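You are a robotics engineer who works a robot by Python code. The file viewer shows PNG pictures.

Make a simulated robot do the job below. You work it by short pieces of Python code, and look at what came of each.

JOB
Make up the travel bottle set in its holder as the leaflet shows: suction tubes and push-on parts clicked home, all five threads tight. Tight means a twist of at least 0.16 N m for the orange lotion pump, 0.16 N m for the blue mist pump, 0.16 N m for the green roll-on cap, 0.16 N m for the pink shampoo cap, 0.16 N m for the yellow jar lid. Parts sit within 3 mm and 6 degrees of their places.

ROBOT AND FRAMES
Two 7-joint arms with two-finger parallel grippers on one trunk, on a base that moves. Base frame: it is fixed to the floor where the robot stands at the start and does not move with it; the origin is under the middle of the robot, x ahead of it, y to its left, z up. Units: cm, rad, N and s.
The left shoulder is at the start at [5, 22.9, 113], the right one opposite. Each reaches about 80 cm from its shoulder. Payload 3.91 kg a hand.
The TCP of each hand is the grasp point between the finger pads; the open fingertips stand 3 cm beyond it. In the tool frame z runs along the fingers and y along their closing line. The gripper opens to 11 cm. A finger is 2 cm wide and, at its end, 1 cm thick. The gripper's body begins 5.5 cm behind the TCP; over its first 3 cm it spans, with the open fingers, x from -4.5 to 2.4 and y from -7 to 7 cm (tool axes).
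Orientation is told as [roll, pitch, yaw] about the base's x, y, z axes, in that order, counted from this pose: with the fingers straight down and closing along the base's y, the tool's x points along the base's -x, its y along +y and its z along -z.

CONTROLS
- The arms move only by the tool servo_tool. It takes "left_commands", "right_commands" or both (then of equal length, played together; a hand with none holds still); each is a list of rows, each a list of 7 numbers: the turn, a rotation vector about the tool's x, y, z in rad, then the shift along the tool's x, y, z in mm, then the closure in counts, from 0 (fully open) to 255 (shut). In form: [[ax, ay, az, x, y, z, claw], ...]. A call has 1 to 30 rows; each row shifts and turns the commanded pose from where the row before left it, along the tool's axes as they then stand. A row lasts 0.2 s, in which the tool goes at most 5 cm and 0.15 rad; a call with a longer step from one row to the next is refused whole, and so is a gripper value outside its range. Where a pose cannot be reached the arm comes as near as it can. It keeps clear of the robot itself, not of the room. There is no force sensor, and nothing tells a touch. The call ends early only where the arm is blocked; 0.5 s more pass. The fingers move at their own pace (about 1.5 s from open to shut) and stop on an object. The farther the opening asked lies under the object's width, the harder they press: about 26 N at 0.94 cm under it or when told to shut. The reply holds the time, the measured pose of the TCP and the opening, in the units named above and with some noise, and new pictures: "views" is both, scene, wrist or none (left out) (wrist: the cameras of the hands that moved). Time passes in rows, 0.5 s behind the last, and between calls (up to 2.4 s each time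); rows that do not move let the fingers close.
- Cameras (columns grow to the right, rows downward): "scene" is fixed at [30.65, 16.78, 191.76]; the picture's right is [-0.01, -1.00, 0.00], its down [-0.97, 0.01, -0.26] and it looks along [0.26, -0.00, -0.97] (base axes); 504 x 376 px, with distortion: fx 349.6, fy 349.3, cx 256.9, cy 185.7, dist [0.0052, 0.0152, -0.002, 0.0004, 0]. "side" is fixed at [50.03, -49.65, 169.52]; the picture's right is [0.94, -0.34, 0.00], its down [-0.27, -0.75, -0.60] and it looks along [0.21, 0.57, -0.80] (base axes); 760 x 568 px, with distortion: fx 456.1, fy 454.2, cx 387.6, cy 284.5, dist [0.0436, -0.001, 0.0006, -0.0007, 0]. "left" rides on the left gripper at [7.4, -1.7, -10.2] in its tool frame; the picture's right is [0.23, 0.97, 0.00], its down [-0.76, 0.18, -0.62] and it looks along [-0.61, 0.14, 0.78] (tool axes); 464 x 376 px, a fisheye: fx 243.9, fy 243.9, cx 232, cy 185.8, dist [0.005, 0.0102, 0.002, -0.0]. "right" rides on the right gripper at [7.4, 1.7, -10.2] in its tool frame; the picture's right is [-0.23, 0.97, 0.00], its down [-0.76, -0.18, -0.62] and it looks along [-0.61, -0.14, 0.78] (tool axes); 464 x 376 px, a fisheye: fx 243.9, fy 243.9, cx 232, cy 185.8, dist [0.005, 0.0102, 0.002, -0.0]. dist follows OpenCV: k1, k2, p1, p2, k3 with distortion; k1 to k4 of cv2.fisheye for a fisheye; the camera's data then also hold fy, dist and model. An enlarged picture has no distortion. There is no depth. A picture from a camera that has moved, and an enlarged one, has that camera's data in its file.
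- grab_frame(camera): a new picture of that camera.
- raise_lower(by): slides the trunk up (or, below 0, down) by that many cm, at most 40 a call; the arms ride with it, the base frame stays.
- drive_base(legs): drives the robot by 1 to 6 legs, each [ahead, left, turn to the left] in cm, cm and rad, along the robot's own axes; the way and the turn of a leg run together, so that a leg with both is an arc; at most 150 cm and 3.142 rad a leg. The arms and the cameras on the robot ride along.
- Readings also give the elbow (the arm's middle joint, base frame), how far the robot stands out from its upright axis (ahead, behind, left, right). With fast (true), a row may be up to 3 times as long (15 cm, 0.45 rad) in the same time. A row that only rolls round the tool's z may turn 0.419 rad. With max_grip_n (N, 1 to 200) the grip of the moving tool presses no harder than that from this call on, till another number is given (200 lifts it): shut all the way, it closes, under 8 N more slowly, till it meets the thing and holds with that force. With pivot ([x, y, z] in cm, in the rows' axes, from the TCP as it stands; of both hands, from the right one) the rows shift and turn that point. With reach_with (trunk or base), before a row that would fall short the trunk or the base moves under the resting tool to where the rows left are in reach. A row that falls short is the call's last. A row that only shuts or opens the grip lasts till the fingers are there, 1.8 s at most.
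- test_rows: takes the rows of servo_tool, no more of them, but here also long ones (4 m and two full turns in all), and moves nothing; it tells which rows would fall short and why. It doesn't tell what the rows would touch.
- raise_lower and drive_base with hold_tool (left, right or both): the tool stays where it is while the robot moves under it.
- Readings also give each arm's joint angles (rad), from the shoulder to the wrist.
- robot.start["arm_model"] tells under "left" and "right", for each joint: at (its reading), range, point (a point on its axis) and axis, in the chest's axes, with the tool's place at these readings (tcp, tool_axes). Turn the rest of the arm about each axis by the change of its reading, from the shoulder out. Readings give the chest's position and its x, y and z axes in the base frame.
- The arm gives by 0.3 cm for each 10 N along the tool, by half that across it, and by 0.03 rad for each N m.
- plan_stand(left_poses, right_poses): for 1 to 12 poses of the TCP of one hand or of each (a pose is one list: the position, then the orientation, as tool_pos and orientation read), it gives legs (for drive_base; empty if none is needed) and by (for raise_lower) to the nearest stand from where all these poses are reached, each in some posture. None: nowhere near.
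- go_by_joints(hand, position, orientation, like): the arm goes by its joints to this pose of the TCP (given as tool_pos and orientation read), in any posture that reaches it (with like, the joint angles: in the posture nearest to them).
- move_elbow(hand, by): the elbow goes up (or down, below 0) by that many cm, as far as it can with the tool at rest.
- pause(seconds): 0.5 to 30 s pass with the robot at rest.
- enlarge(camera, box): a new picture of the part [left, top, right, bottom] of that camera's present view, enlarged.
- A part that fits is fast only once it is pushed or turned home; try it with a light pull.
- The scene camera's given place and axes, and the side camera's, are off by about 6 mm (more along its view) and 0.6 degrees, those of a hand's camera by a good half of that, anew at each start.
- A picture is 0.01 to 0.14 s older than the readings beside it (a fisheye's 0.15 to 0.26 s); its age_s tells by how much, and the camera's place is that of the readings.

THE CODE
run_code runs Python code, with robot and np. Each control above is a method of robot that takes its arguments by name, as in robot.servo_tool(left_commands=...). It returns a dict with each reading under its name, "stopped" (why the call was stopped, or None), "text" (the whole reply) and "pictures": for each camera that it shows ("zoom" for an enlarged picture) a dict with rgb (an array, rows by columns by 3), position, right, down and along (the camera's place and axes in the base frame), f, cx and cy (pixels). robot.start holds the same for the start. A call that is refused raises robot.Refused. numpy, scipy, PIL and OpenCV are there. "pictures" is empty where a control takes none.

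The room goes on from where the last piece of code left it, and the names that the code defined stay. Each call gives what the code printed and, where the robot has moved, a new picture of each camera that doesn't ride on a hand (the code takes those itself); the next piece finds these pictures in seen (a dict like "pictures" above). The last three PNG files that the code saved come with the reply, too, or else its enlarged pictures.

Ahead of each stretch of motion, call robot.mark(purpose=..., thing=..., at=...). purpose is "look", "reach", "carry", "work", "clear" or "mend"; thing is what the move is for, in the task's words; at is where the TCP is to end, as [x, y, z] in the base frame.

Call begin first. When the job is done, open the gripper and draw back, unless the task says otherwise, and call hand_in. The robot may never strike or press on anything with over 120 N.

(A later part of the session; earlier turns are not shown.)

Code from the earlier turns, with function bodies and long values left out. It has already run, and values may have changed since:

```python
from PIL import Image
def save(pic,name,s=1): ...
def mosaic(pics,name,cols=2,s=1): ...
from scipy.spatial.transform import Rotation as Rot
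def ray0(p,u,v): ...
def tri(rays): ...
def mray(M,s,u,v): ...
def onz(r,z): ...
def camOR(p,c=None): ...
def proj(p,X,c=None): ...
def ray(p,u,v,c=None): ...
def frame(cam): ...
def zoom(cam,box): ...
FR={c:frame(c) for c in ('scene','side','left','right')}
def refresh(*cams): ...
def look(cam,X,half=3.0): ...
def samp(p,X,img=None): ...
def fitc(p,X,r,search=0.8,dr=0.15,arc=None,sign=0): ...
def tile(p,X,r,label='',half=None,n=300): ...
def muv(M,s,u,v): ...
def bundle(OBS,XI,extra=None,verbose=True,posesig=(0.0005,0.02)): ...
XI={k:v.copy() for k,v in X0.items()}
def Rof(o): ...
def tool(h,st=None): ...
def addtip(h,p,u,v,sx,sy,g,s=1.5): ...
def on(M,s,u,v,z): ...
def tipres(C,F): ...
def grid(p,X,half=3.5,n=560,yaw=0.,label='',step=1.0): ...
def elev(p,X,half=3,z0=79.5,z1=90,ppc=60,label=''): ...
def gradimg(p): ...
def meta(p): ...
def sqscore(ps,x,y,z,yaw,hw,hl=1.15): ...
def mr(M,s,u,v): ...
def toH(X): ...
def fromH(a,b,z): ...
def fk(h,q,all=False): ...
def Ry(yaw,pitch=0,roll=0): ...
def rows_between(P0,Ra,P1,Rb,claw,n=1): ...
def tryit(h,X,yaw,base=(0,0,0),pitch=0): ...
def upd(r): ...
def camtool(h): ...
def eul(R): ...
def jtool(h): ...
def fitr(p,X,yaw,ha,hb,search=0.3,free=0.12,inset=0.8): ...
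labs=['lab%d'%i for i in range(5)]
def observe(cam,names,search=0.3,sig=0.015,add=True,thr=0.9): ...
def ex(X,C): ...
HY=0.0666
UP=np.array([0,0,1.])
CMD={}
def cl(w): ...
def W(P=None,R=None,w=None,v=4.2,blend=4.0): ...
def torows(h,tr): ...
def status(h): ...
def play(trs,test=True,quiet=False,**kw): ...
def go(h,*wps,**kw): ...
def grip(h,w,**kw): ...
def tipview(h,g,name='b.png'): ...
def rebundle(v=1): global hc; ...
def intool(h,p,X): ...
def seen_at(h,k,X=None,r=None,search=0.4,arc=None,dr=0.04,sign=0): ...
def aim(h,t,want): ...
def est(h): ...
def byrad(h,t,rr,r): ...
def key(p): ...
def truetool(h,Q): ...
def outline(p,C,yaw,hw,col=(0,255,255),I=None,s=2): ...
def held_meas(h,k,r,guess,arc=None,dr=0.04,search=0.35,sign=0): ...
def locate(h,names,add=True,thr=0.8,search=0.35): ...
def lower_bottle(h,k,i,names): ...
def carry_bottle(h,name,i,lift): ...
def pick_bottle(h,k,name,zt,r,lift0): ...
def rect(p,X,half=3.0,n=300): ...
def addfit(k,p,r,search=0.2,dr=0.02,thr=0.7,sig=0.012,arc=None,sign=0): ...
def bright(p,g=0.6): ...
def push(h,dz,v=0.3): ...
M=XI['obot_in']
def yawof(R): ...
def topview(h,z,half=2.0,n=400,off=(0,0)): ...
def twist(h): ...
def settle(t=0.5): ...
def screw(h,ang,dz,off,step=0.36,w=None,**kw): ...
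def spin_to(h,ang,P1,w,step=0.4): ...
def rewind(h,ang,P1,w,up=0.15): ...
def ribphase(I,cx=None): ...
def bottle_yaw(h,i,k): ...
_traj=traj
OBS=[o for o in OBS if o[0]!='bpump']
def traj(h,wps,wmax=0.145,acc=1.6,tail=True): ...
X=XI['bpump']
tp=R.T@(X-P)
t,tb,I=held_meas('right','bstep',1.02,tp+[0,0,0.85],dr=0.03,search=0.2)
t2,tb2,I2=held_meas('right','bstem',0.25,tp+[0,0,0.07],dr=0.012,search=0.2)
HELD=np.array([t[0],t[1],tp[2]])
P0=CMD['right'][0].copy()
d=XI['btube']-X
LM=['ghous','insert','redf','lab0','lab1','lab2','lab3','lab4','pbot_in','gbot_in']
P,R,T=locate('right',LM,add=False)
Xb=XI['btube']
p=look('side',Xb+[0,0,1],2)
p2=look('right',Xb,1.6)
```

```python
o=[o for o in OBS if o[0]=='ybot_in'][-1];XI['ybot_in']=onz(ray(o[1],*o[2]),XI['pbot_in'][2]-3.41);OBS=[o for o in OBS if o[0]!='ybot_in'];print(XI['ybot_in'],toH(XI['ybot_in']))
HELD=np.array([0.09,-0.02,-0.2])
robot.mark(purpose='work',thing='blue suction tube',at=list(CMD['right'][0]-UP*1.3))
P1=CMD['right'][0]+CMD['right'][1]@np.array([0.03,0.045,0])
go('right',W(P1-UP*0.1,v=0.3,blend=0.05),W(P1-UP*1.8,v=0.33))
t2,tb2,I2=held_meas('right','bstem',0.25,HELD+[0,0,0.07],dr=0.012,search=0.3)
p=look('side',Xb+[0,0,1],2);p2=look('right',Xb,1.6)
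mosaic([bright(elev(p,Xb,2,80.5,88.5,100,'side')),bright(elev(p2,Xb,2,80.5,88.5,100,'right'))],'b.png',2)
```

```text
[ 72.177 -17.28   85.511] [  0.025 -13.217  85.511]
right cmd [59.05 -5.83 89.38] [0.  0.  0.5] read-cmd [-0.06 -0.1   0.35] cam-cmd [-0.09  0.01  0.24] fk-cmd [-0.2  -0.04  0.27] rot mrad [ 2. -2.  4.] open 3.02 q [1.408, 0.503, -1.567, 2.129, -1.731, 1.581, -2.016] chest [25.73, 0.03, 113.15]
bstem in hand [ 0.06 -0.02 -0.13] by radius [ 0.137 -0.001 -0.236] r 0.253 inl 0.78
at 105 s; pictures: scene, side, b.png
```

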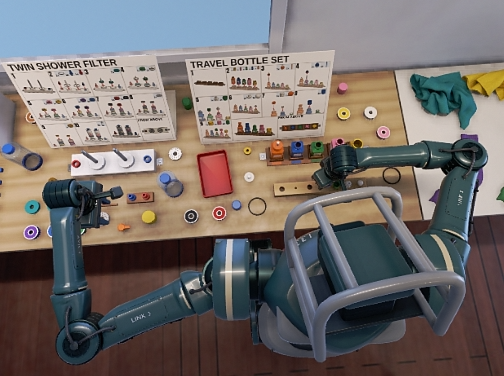

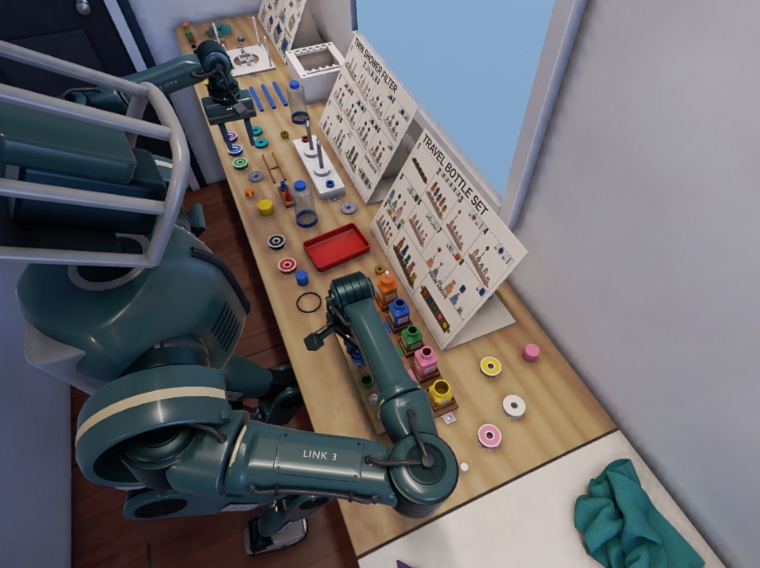

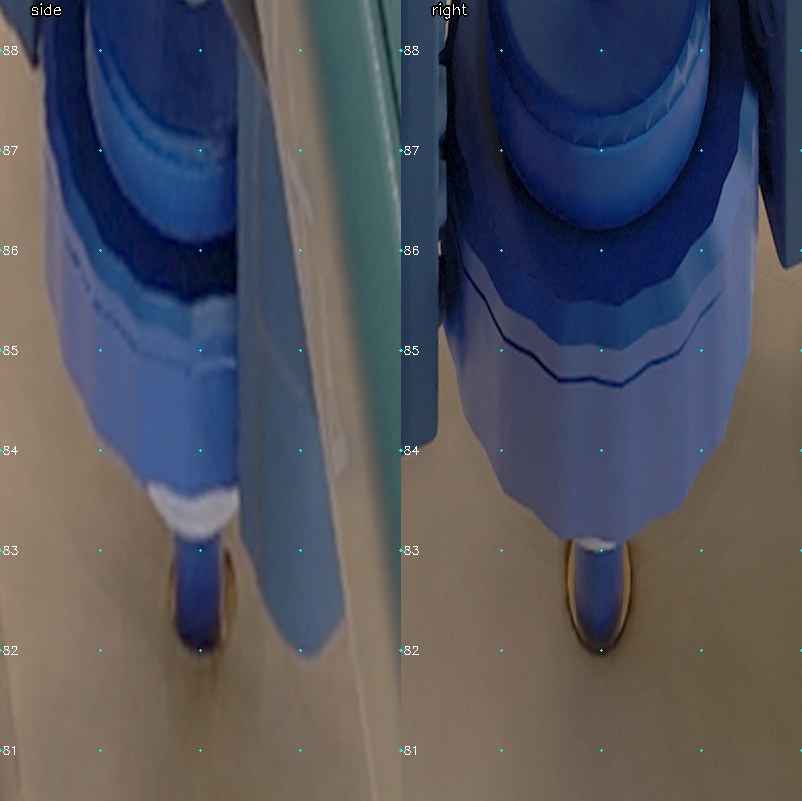

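```python
push('right',0.42)
p=look('side',Xb+[0,0,1],2);E1=bright(elev(p,Xb,2,80.5,92.5,70,'pressed'))
M=XI['bbot_in']
robot.mark(purpose='carry',thing='blue mist pump with its tube',at=[M[0],M[1],91])
go('right',W(CMD['right'][0]+UP*5.0,v=1.5))
p=look('side',Xb+[0,0,2],4);p2=look('right',Xb+[0,0,1],3.5)
mosaic([E1,bright(elev(p,Xb,2,80.5,92.5,70,'side')),bright(elev(p2,Xb,2,80.5,92.5,70,'right'))],'a.png',3)
```

```text
right cmd [59.05 -5.83 88.96] [0.  0.  0.5] read-cmd [-0.18  0.09  0.7 ] cam-cmd [-0.15  0.08  0.61] fk-cmd [-0.17  0.06  0.7 ] rot mrad [ 6. -3.  2.] open 3.02 q [1.407, 0.501, -1.567, 2.129, -1.737, 1.58, -2.014] chest [25.68, 0.04, 113.16]
right cmd [59.05 -5.83 93.96] [0.  0.  0.5] read-cmd [-0.06 -0.24  0.22] cam-cmd [-0.21 -0.15  0.14] fk-cmd [-0.06 -0.09  0.2 ] rot mrad [0. 1. 2.] open 3.02 q [1.485, 0.501, -1.485, 2.138, -1.611, 1.648, -2.009] chest [25.74, 0.03, 113.14]
at 107 s; pictures: scene, side, a.png
```

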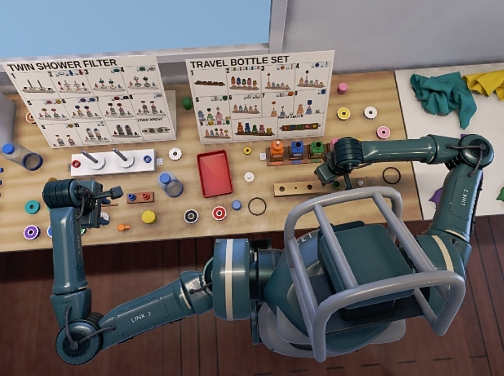

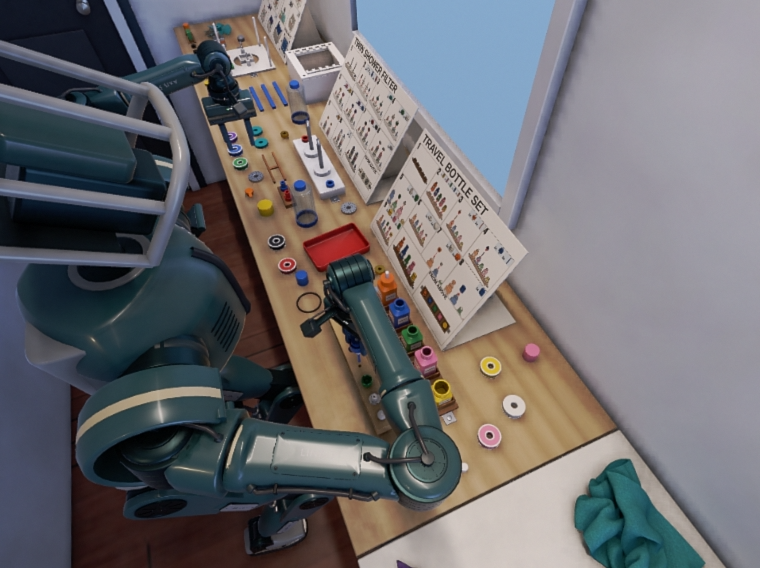

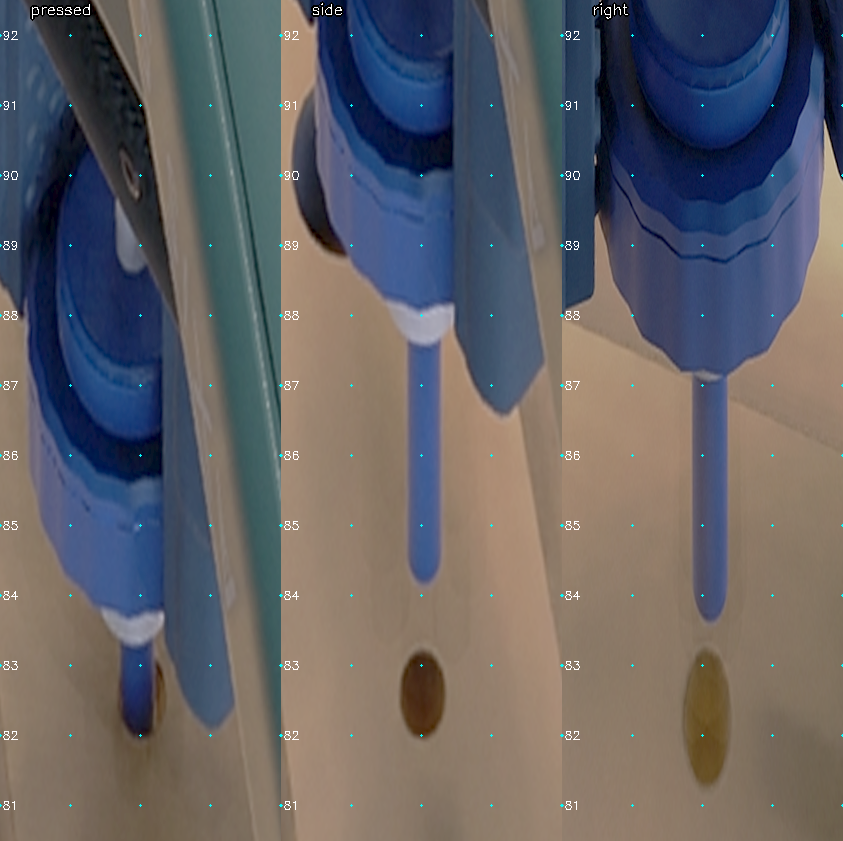

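```python
Rn=Ry(1.0)
c=np.array([M[0],M[1],0])-Rn@(HELD*[1,1,0])+[0.08,0.05,0]
P0=CMD['right'][0].copy()
go('right',W([P0[0],P0[1],100.7],blend=3),W(c+UP*101.0,Rn,blend=1.6),W(c+UP*98.0,v=1.5,blend=0),W(c+UP*94.5,v=1.6))
P,R,T=locate('right',['lab0','lab1','lab2','redf','gbot_in','pbot_in'],add=True);t2,tb2,I2=held_meas('right','bstem',0.25,HELD+[0,0,0.07],dr=0.012,search=0.3)
print('mouth in tool',R.T@(M-P))
yw=np.degrees(1.0)+180
Y,t,I=seen_at('right','bbot_in',arc=(yw-75,yw+75),dr=0.012,search=0.25)
p2=look('right',M,2.5)
mosaic([I,bright(elev(p2,M,2.2,84,93,80,'right'))],'a.png',2)
```

```text
right cmd [70.98  2.63 94.5 ] [0. 0. 1.] read-cmd [-0.07 -0.05  0.09] cam-cmd [-0.16 -0.08 -0.01] fk-cmd [-0.19 -0.05  0.09] rot mrad [-2.  1. -1.] open 3.02 q [1.513, 0.168, -1.484, 1.499, -1.634, 1.644, -2.812] chest [25.75, 0.03, 113.14]
located by ['lab0', 'lab1', 'redf', 'gbot_in', 'pbot_in'] res [0.4 0.3 0.5 0.1 0.2] true-cmd [-0.172 -0.077  0.132] est-cmd [-0.152 -0.056  0.062] rot [-1.8  0.3  0.8]
bstem in hand [ 0.057 -0.018 -0.13 ] by radius [ 0.156  0.006 -0.265] r 0.253 inl 0.90
mouth in tool [ 0.008 -0.078  6.128]
bbot_in world [70.851  2.443 88.504] tool [ 0.063 -0.071  5.985] r 0.892 inl 0.99
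at 110 s; pictures: scene, side, a.png
```

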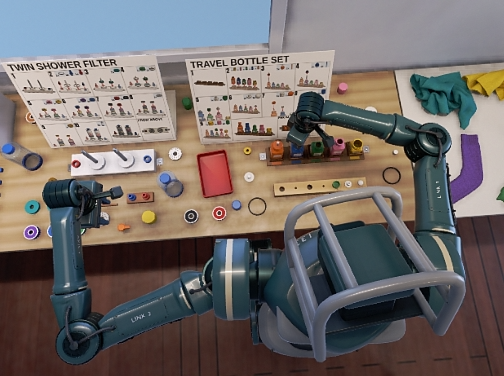

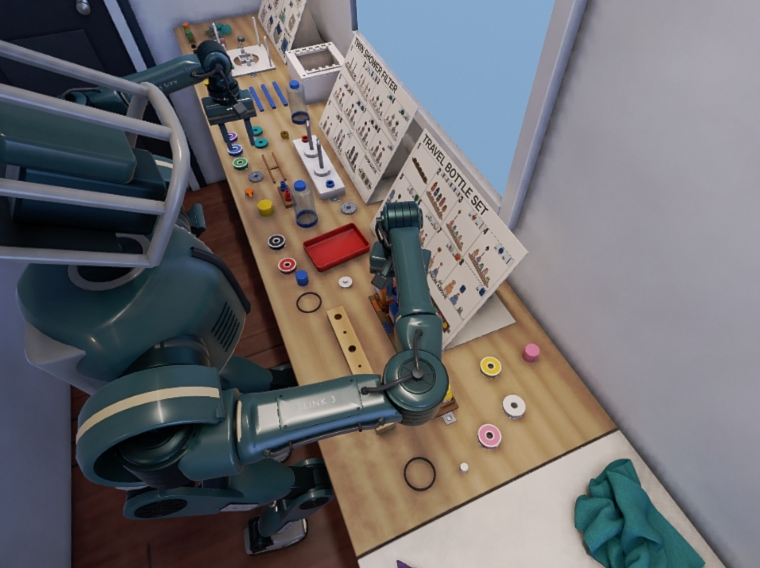

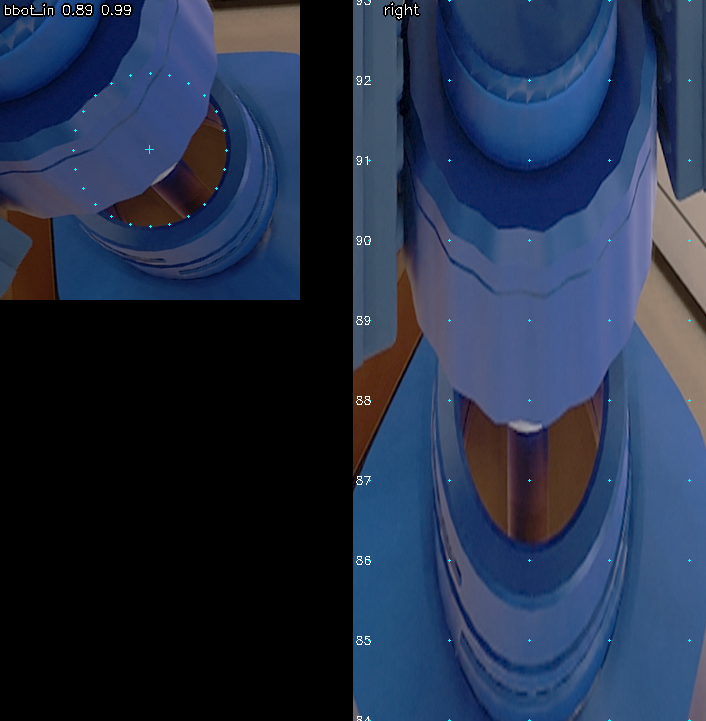

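```python
P1=CMD['right'][0]+CMD['right'][1]@np.array([-0.06,-0.055,0])
go('right',W([P1[0],P1[1],92.2],v=1.0,blend=0.2),W([P1[0],P1[1],90.78],v=0.45))
V=[topview('right',1.6)]
assert est('right')[0][2]<91.3
robot.mark(purpose='work',thing='blue mist pump',at=list(CMD['right'][0]-UP*0.6))
OFF=np.array([0.08,-0.02])
screw('right',-5.72,0.3,OFF);print(twist('right'))
V.append(topview('right',1.6));mosaic(V,'a.png',3,1.5)
b,I=bottle_yaw('right',1,'bbot');Image.fromarray(I).save('b.png')
```

```text
right cmd [71.06  2.65 90.78] [0. 0. 1.] read-cmd [-0.2   0.01  0.33] cam-cmd [-0.17 -0.04  0.32] fk-cmd [-0.23 -0.1   0.28] rot mrad [ 0.  0. -3.] open 3.02 q [1.459, 0.169, -1.527, 1.491, -1.682, 1.588, -2.819] chest [25.73, 0.03, 113.15]
right cmd [71.02  2.65 90.48] [0.    0.    1.563] read-cmd [-0.21  0.03  0.31] cam-cmd [-0.27 -0.04  0.32] fk-cmd [-0.23  0.05  0.41] rot mrad [-1.  2. -0.] open 3.02 q [1.246, 0.129, -1.255, 1.491, -1.922, 1.805, 2.85] chest [25.73, 0.15, 112.96]
[-0.2, 0.6, 0.7]
bottle turn (score, deg, edge) [array([  4.74, -11.2 ,   1.88])]
at 116 s; pictures: scene, side, a.png, b.png
```

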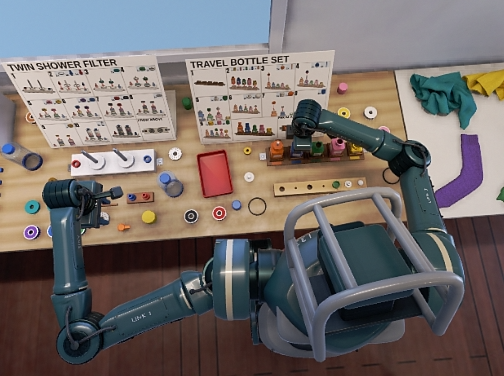

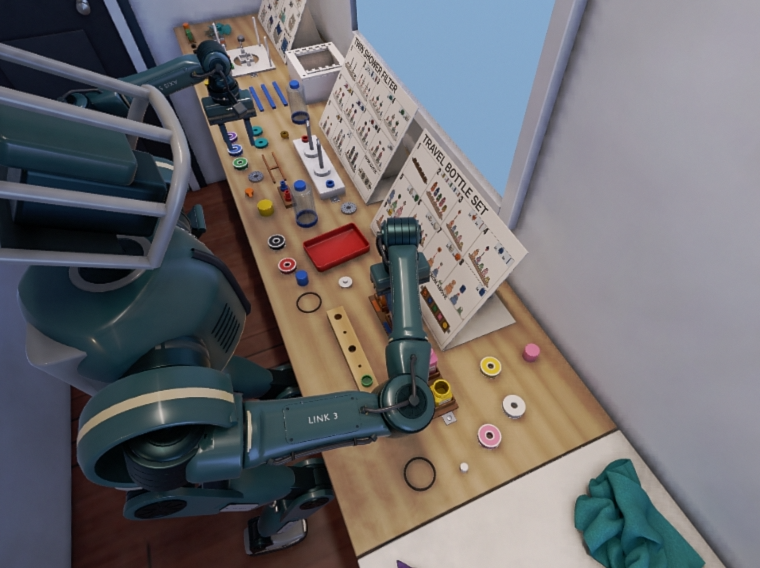

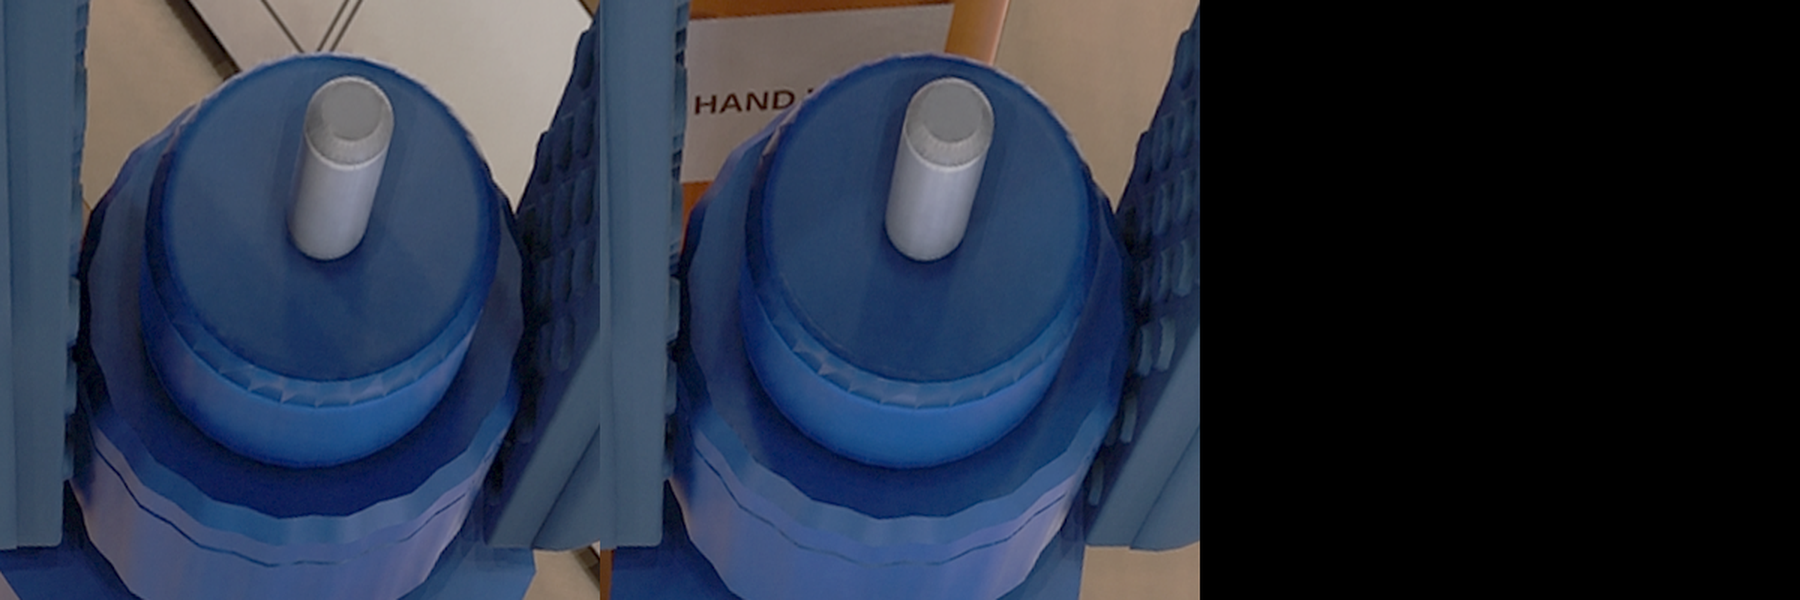

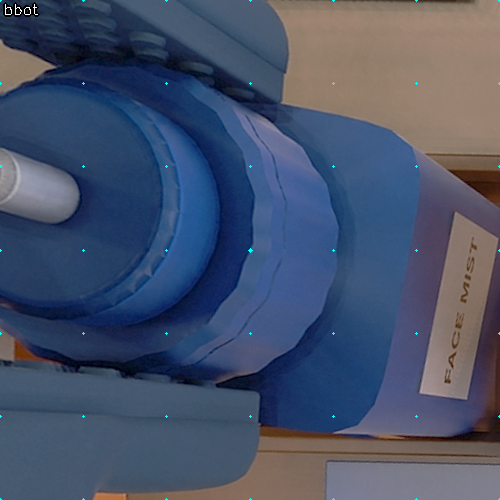

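```python
C=CMD['right'][0]+CMD['right'][1]@np.array([*OFF,0])
rewind('right',5.8,[C[0]+0.03,C[1],90.68],4.1)
grip('right',2.0,quiet=True)
t2,tb2,I2=held_meas('right','bstem',0.25,[0,0,-0.13],dr=0.012,search=0.3)
OFF=np.array([t2[0]+0.02,-0.02])
V=[topview('right',1.6)]
screw('right',-5.85,0.42,OFF);print(twist('right'))
V.append(topview('right',1.6));mosaic(V,'a.png',3,1.5)
b,I=bottle_yaw('right',1,'bbot');Image.fromarray(I).save('b.png')
```

```text
right cmd [71.07  2.57 90.68] [0.   0.   1.08] read-cmd [-0.16 -0.12  0.09] cam-cmd [-0.24 -0.09  0.09] fk-cmd [-0.18  0.03  0.2 ] rot mrad [-2.  1.  2.] open 4.11 q [1.491, 0.171, -1.567, 1.492, -1.649, 1.557, -2.899] chest [25.76, 0.14, 112.96]
bstem in hand [-0.075 -0.039 -0.13 ] by radius [ 0.124  0.009 -0.397] r 0.257 inl 0.89
right cmd [71.09  2.56 90.26] [0.    0.    1.513] read-cmd [-0.33 -0.03  0.37] cam-cmd [-0.26 -0.06  0.15] fk-cmd [-0.17 -0.1   0.25] rot mrad [-3.  0. -5.] open 3.03 q [1.236, 0.131, -1.258, 1.489, -1.93, 1.798, 2.899] chest [25.84, -0.04, 113.11]
[-5.2, -4.7, -3.0]
bottle turn (score, deg, edge) [array([  4.65, -10.8 ,   1.9 ])]
at 125 s; pictures: scene, side, a.png, b.png
```

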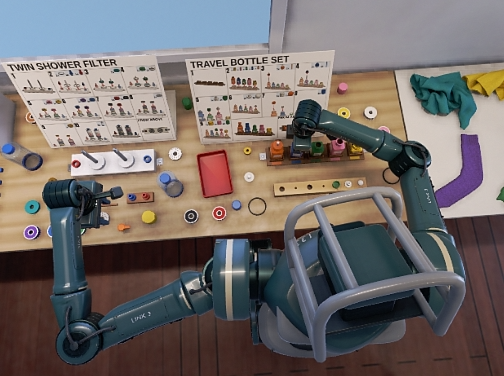

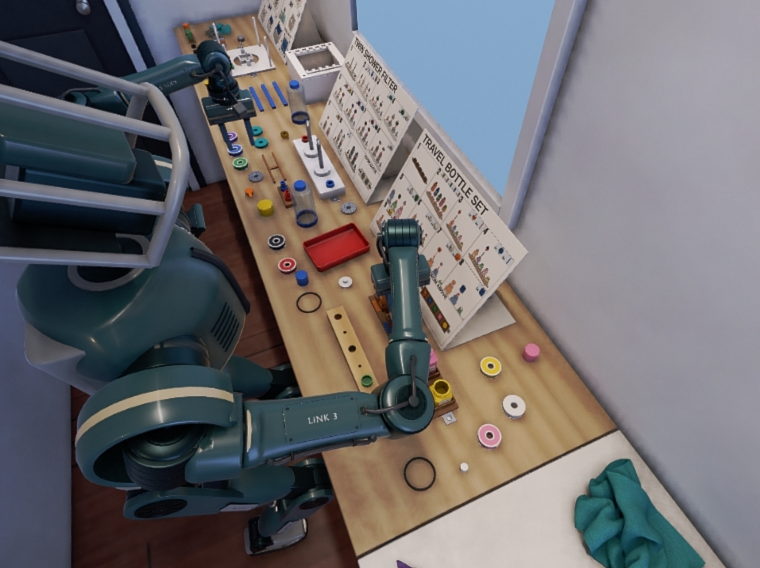

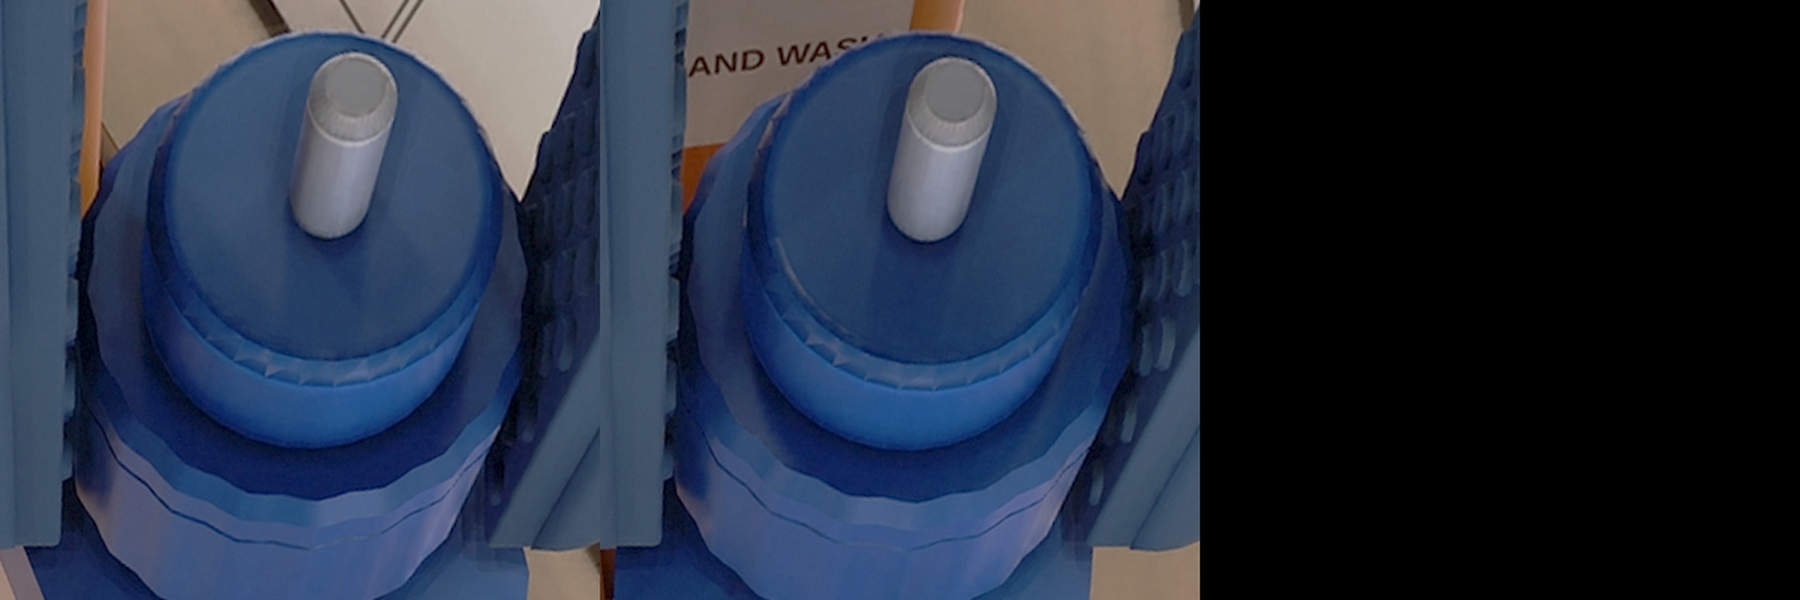

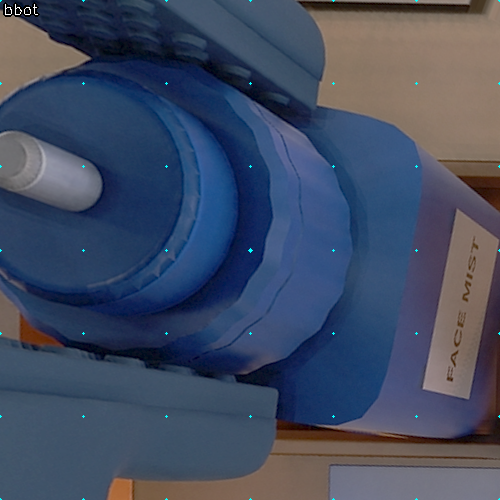

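```python
C=CMD['right'][0]+CMD['right'][1]@np.array([*OFF,0])
rewind('right',4.9,[C[0]-0.02,C[1],90.42],4.1)
grip('right',2.0,quiet=True)
t2,tb2,I2=held_meas('right','bstem',0.25,[0,0,-0.13],dr=0.012,search=0.3)
OFF=np.array([t2[0]+0.02,-0.02])
V=[topview('right',1.6)]
screw('right',-2.0,0.22,OFF);print(twist('right'))
V.append(topview('right',1.6));mosaic(V,'a.png',3,1.5)
b,I=bottle_yaw('right',1,'bbot');Image.fromarray(I).save('b.png')
```

```text
right cmd [71.09  2.61 90.42] [0.   0.   0.13] read-cmd [-0.23 -0.18  0.17] cam-cmd [-0.21 -0.12  0.12] fk-cmd [-0.16 -0.12  0.21] rot mrad [ 0. -2. -1.] open 4.16 q [1.457, 0.173, -1.541, 1.494, -1.684, 1.571, -1.95] chest [25.84, 0.04, 113.26]
bstem in hand [ 0.029 -0.007 -0.13 ] by radius [ 0.106  0.012 -0.235] r 0.253 inl 0.82
right cmd [71.05  2.53 90.2 ] [ 0.    0.   -1.87] read-cmd [-0.18 -0.16  0.29] cam-cmd [-0.15 -0.16  0.24] fk-cmd [-0.19 -0.07  0.27] rot mrad [-0.  3. 10.] open 3.01 q [1.386, 0.168, -1.456, 1.494, -1.758, 1.641, 0.031] chest [25.83, 0.05, 113.25]
[10.0, 10.2, 9.5]
bottle turn (score, deg, edge) [array([  6.32, -12.2 ,   2.12]), array([  8.5 , -12.  ,   2.18])]
at 131 s; pictures: scene, side, a.png, b.png
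```

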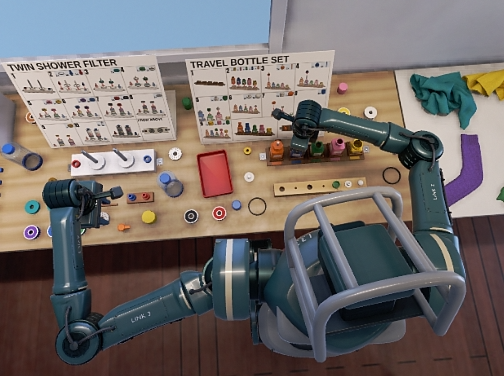

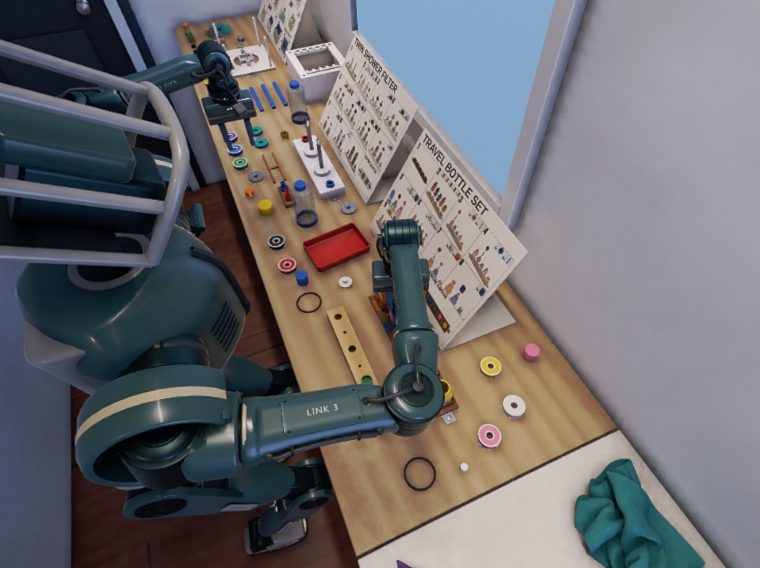

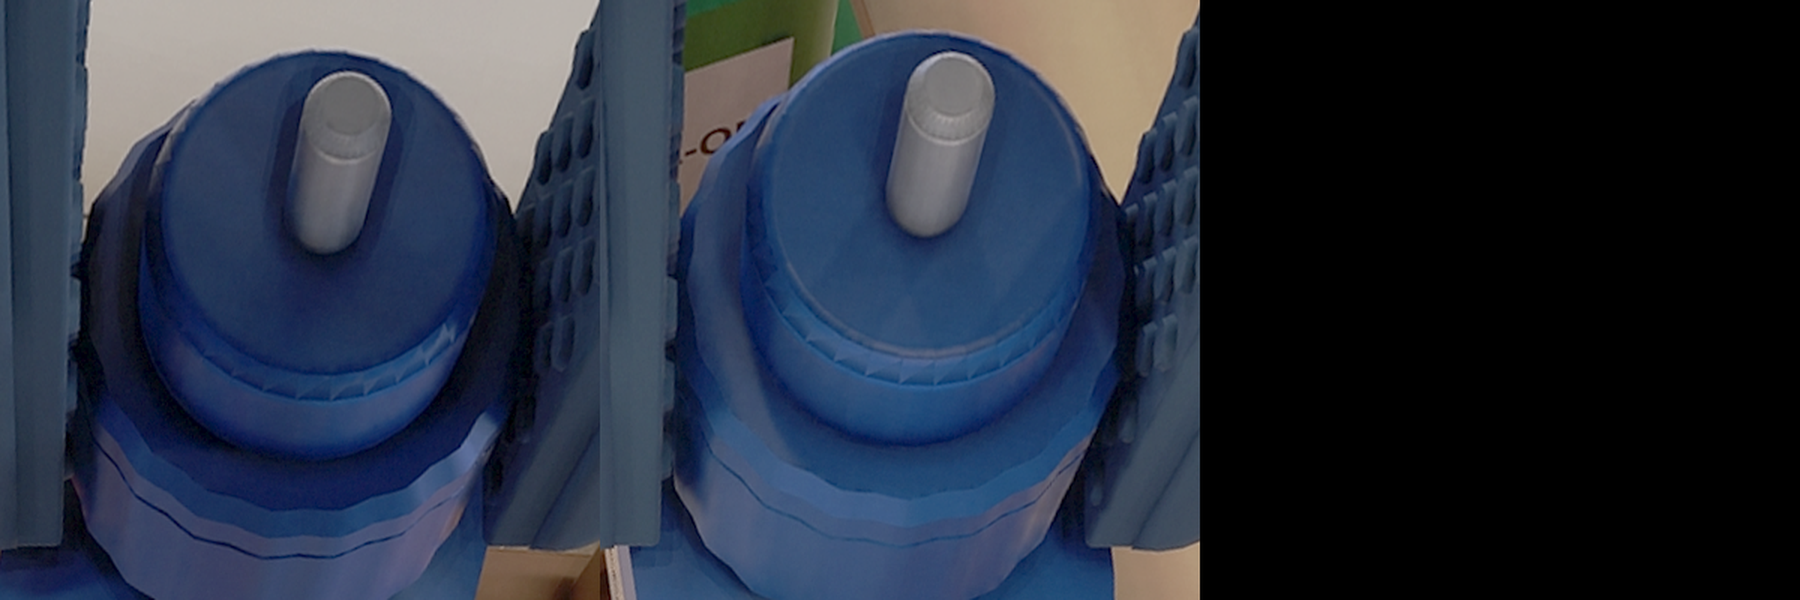

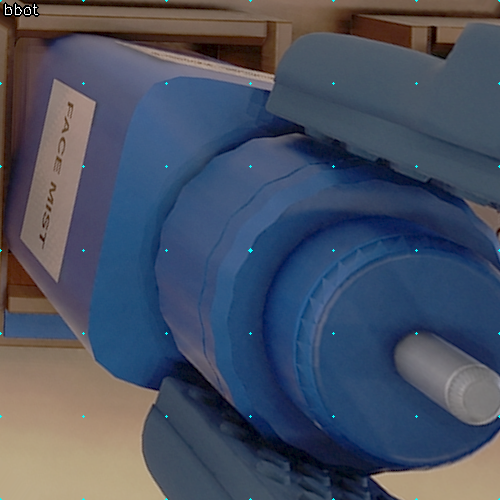

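```python
OFF=np.array([-0.05,-0.02])
screw('right',-0.15,0.0,OFF,step=0.1);print(twist('right'))
V.append(topview('right',1.6));mosaic(V[-3:],'a.png',3,1.5)
b,I=bottle_yaw('right',1,'bbot')
```

```text
right cmd [71.05  2.53 90.2 ] [ 0.    0.   -2.02] read-cmd [-0.19 -0.14  0.26] cam-cmd [-0.2  -0.05  0.3 ] fk-cmd [-0.19 -0.02  0.3 ] rot mrad [ 0. -1. 10.] open 3.01 q [1.381, 0.168, -1.449, 1.497, -1.766, 1.644, 0.182] chest [25.84, 0.05, 113.25]
[10.0, 9.1, 9.6]
bottle turn (score, deg, edge) [array([  5.32, -11.  ,   2.03]), array([  8.28, -10.8 ,   2.2 ])]
at 132 s; pictures: scene, side, a.png
```

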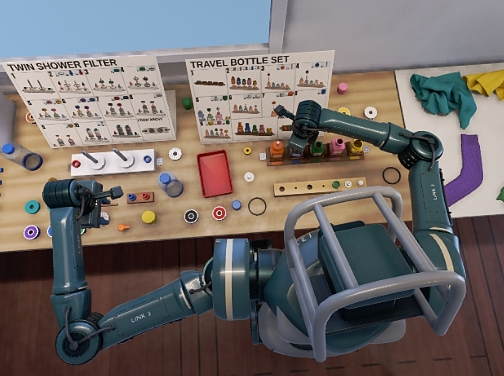

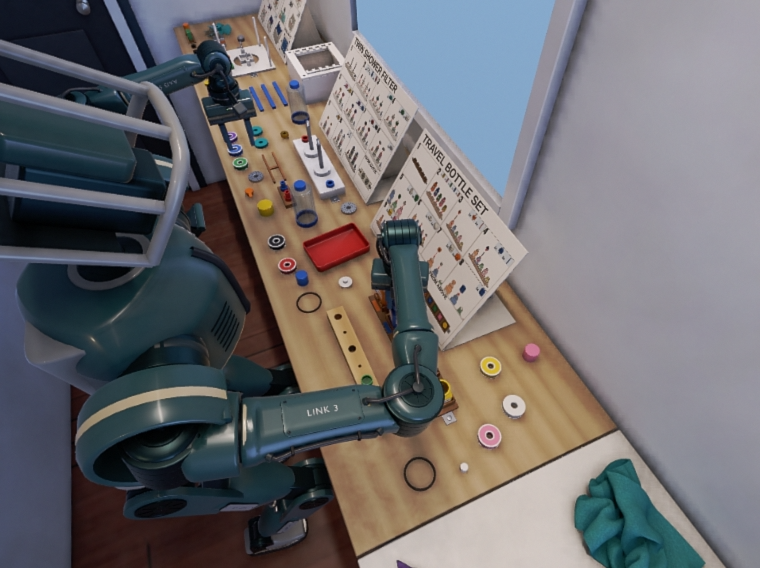

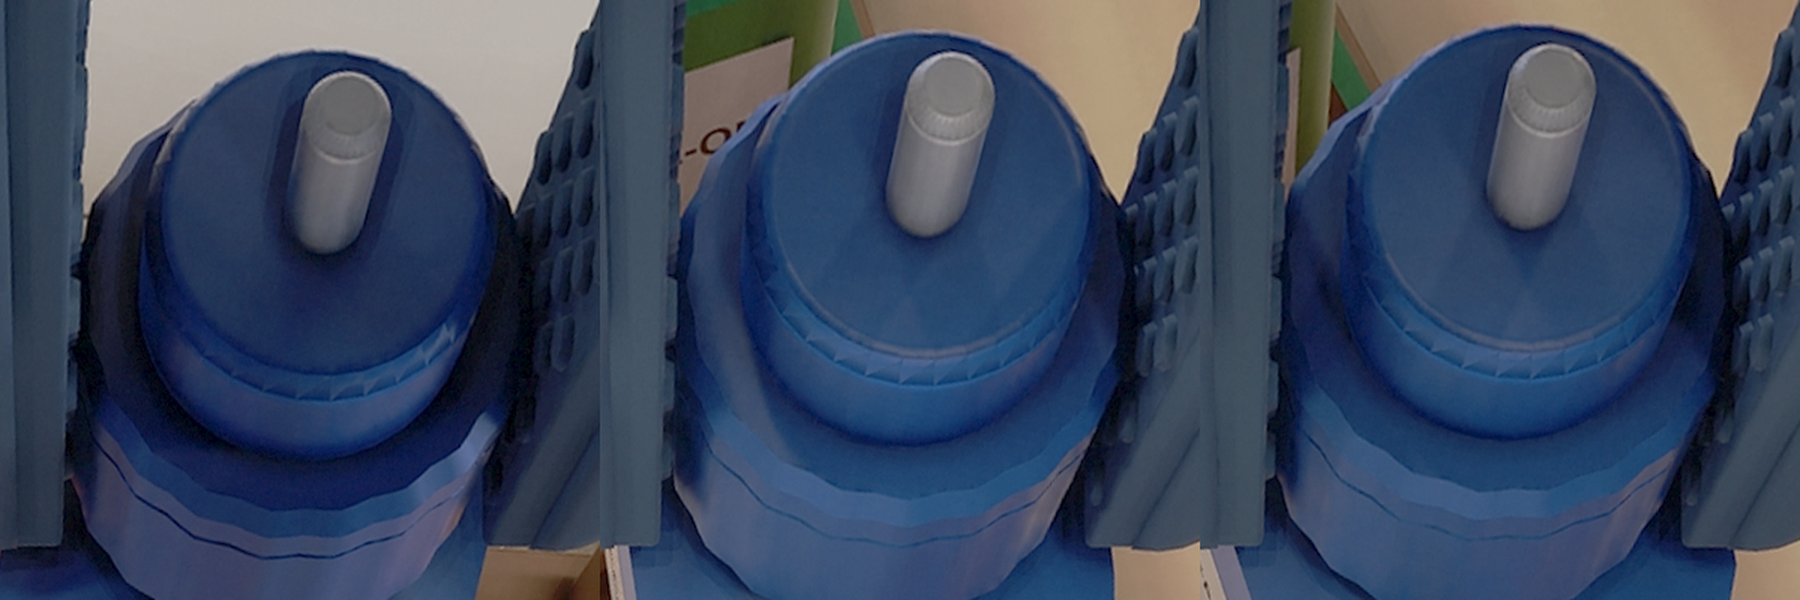

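```python
screw('right',0.19,-0.1,[-0.08,-0.02],step=0.1);print(twist('right'))
V.append(topview('right',1.6));mosaic(V[-2:],'b.png',2,1.0)
b,I=bottle_yaw('right',1,'bbot')
robot.mark(purpose='clear',thing='blue mist pump',at=list(CMD['right'][0]+UP*6))
grip('right',4.2,quiet=True)
X=XI['ghous']
robot.mark(purpose='reach',thing='green ball housing',at=[X[0],X[1],85.75])
P0=CMD['right'][0].copy()
go('right',W(P0+UP*6.0,Ry(-1.35),blend=2.5),W([X[0]+0.15,X[1]+0.06,93.5],Ry(-0.2),3.3,blend=3),W([X[0]+0.15,X[1]+0.06,88.3],Ry(HY),3.2,v=3))
P,R,T=locate('right',['ghous','insert','lab0','lab1','lab2','lab3','lab4'],add=True)
print('housing in tool',R.T@(X-P))
mosaic(T,'a.png',9);save(FR['right'],'c.png',2)
```

```text
right cmd [71.04  2.54 90.3 ] [ 0.    0.   -1.83] read-cmd [-0.2  -0.15  0.17] cam-cmd [-0.24  0.04  0.06] fk-cmd [-0.19 -0.05  0.16] rot mrad [ 0.  1. -7.] open 3.01 q [1.388, 0.169, -1.459, 1.497, -1.758, 1.637, 0.009] chest [25.84, 0.05, 113.25]
[-7.0, -4.4, -6.0]
bottle turn (score, deg, edge) [array([ 5.23, -2.4 ,  2.2 ]), array([ 5.55, -0.2 ,  1.96])]
right cmd [59.29 -9.84 88.3 ] [0.    0.    0.067] read-cmd [-0.28 -0.21  0.09] cam-cmd [-0.2  -0.19  0.18] fk-cmd [-0.25 -0.07  0.15] rot mrad [ 1.  4. -2.] open 3.19 q [1.328, 0.649, -1.529, 2.19, -1.787, 1.593, -1.669] chest [25.84, 0.05, 113.25]
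located by ['ghous', 'insert', 'lab3'] res [0.5 0.6 1.4] true-cmd [-0.261 -0.097  0.078] est-cmd [-0.246 -0.138  0.143] rot [ 2.4  2.4 -1.3]
housing in tool [-0.124  0.018  4.615]
at 138 s; pictures: scene, side, b.png, a.png, c.png
```

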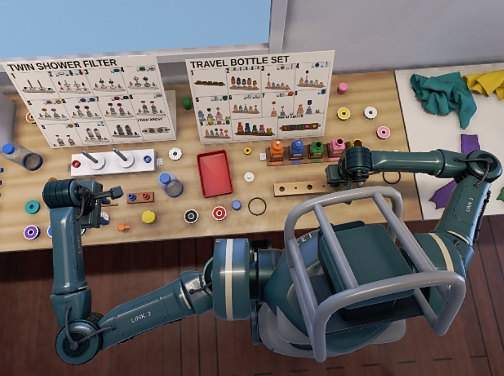

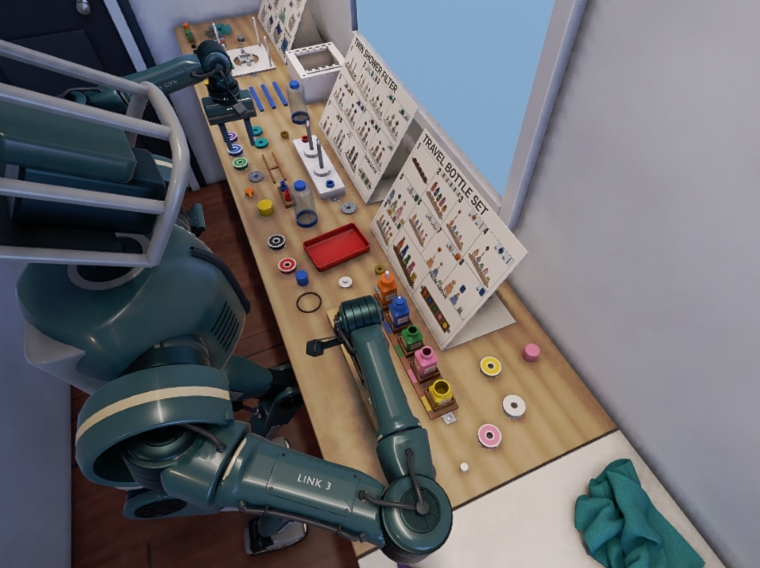

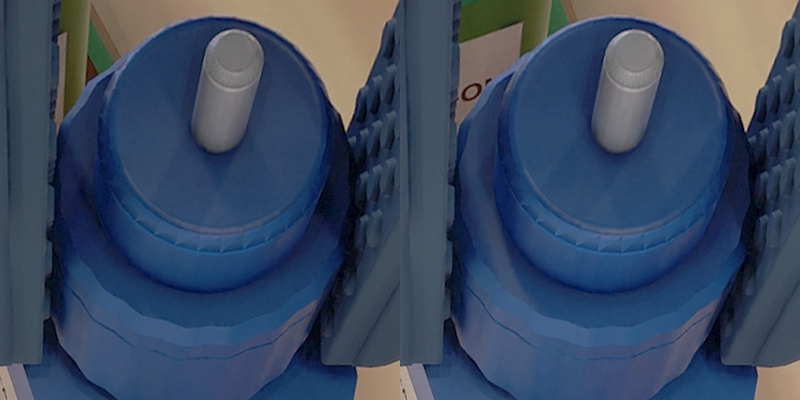

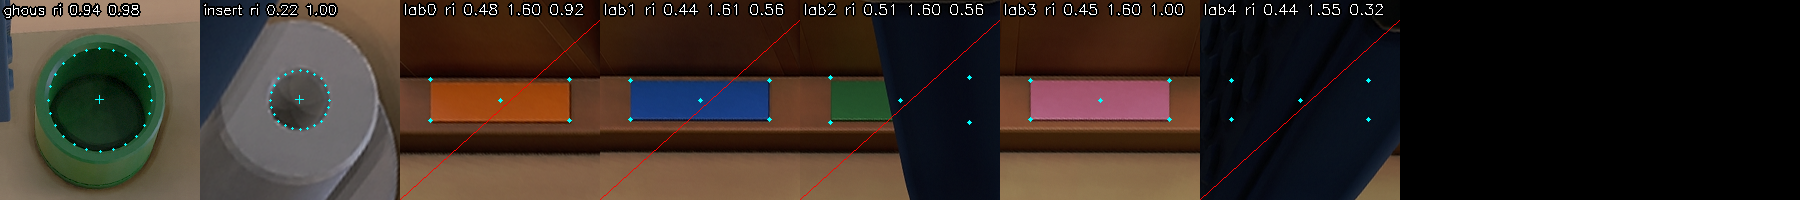

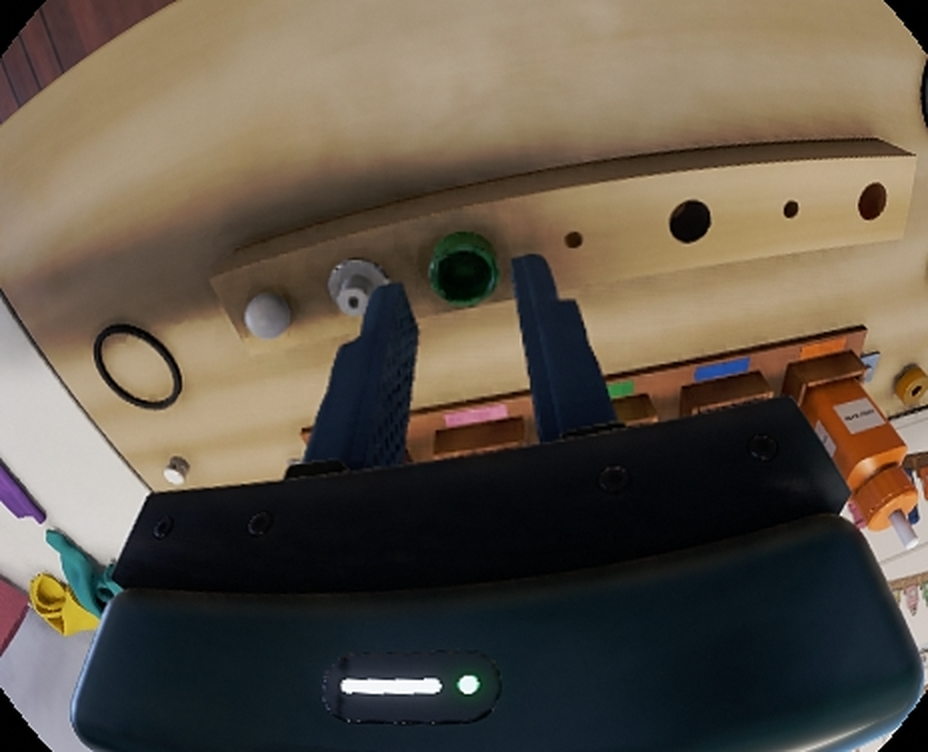

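```python
P=aim('right',R.T@(X-P),[0,0,2.0]);P[2]-=0.04;print(P)
go('right',W(P+UP*1.3,v=1.5,blend=0.5),W(P,v=1.0),quiet=True)
grip('right',1.3)
t,tb,I=held_meas('right','ghous',0.935,[0,0,2.0],dr=0.02,search=0.25)
P,R,T=locate('right',['insert','lab0','lab1','lab2','lab3','lab4'],add=False);tp=R.T@(X-P);print('by landmarks',tp)
HELD=byrad('right',t,1,(tp[2]+10.1)/(t[2]+10.1));print(HELD)
M=XI['gbot_in'];P0=CMD['right'][0].copy()
robot.mark(purpose='carry',thing='green ball housing',at=[M[0],M[1],90.5])
c=np.array([M[0],M[1],0])-Ry(HY)@(HELD*[1,1,0])+[0.18,0.08,0]
go('right',W([P0[0],P0[1],94.5],blend=3),W(c+UP*95.0,blend=2),W(c+UP*92.3,v=2))
P,R,T=locate('right',labs+['pinkf','pbot_in','ybot_in'],add=False)
print('mouth in tool',R.T@(M-P))
t,tb,I2=held_meas('right','ghous',0.935,HELD,dr=0.02,search=0.25)
yw=np.degrees(HY)+180
Y,t,I3=seen_at('right','gbot_in',arc=(yw-70,yw+70),dr=0.012,search=0.25)
mosaic([I,I2,I3],'a.png',3);mosaic([bright(elev(look('right',M,2.5),M,2.2,83,92,80,'right')),bright(elev(look('scene',M,2.5),M,2.2,83,92,80,'scene'))],'b.png',2)
```

```text
[59.415 -9.813 85.645]
right cmd [59.42 -9.81 85.64] [0.    0.    0.067] read-cmd [-0.25 -0.09  0.34] cam-cmd [-0.18 -0.07  0.16] fk-cmd [-0.22 -0.05  0.26] rot mrad [ 3.  1. -5.] open 2.25 q [1.283, 0.644, -1.569, 2.162, -1.855, 1.555, -1.682] chest [25.84, 0.05, 113.25]
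ghous in hand [ 0.018 -0.002  2.   ] by radius [ 0.008 -0.005  2.017] r 0.934 inl 0.93
located by ['insert', 'lab1'] res [1.8 1.6] true-cmd [-0.213 -0.049  0.15 ] est-cmd [-0.215 -0.067  0.255] rot [ 5.4  2.3 -8.7]
by landmarks [ 0.057 -0.045  2.032]
[-0.001 -0.007  2.032]
right cmd [71.44 -4.06 92.3 ] [0.    0.    0.067] read-cmd [ 0.02 -0.25  0.25] cam-cmd [-0.26 -0.09  0.08] fk-cmd [-0.06 -0.12  0.21] rot mrad [ 3.  1. -5.] open 2.25 q [1.438, 0.37, -1.457, 1.637, -1.688, 1.642, -1.946] chest [25.84, 0.05, 113.25]
located by ['lab0', 'lab1', 'lab3', 'lab4', 'pinkf', 'pbot_in', 'ybot_in'] res [0.5 0.3 0.1 0.3 0.2 0.9 0.6] true-cmd [-0.167 -0.08   0.268] est-cmd [-0.088 -0.142  0.187] rot [ 1.4  2.4 -2.6]
mouth in tool [-0.    -0.014  5.232]
ghous in hand [-0.005 -0.006  2.032] by radius [ 0.001 -0.005  2.023] r 0.936 inl 0.94
gbot_in world [71.065 -4.129 87.336] tool [0.107 0.021 5.043] r 0.877 inl 1.00
at 142 s; pictures: scene, side, a.png, b.png
```

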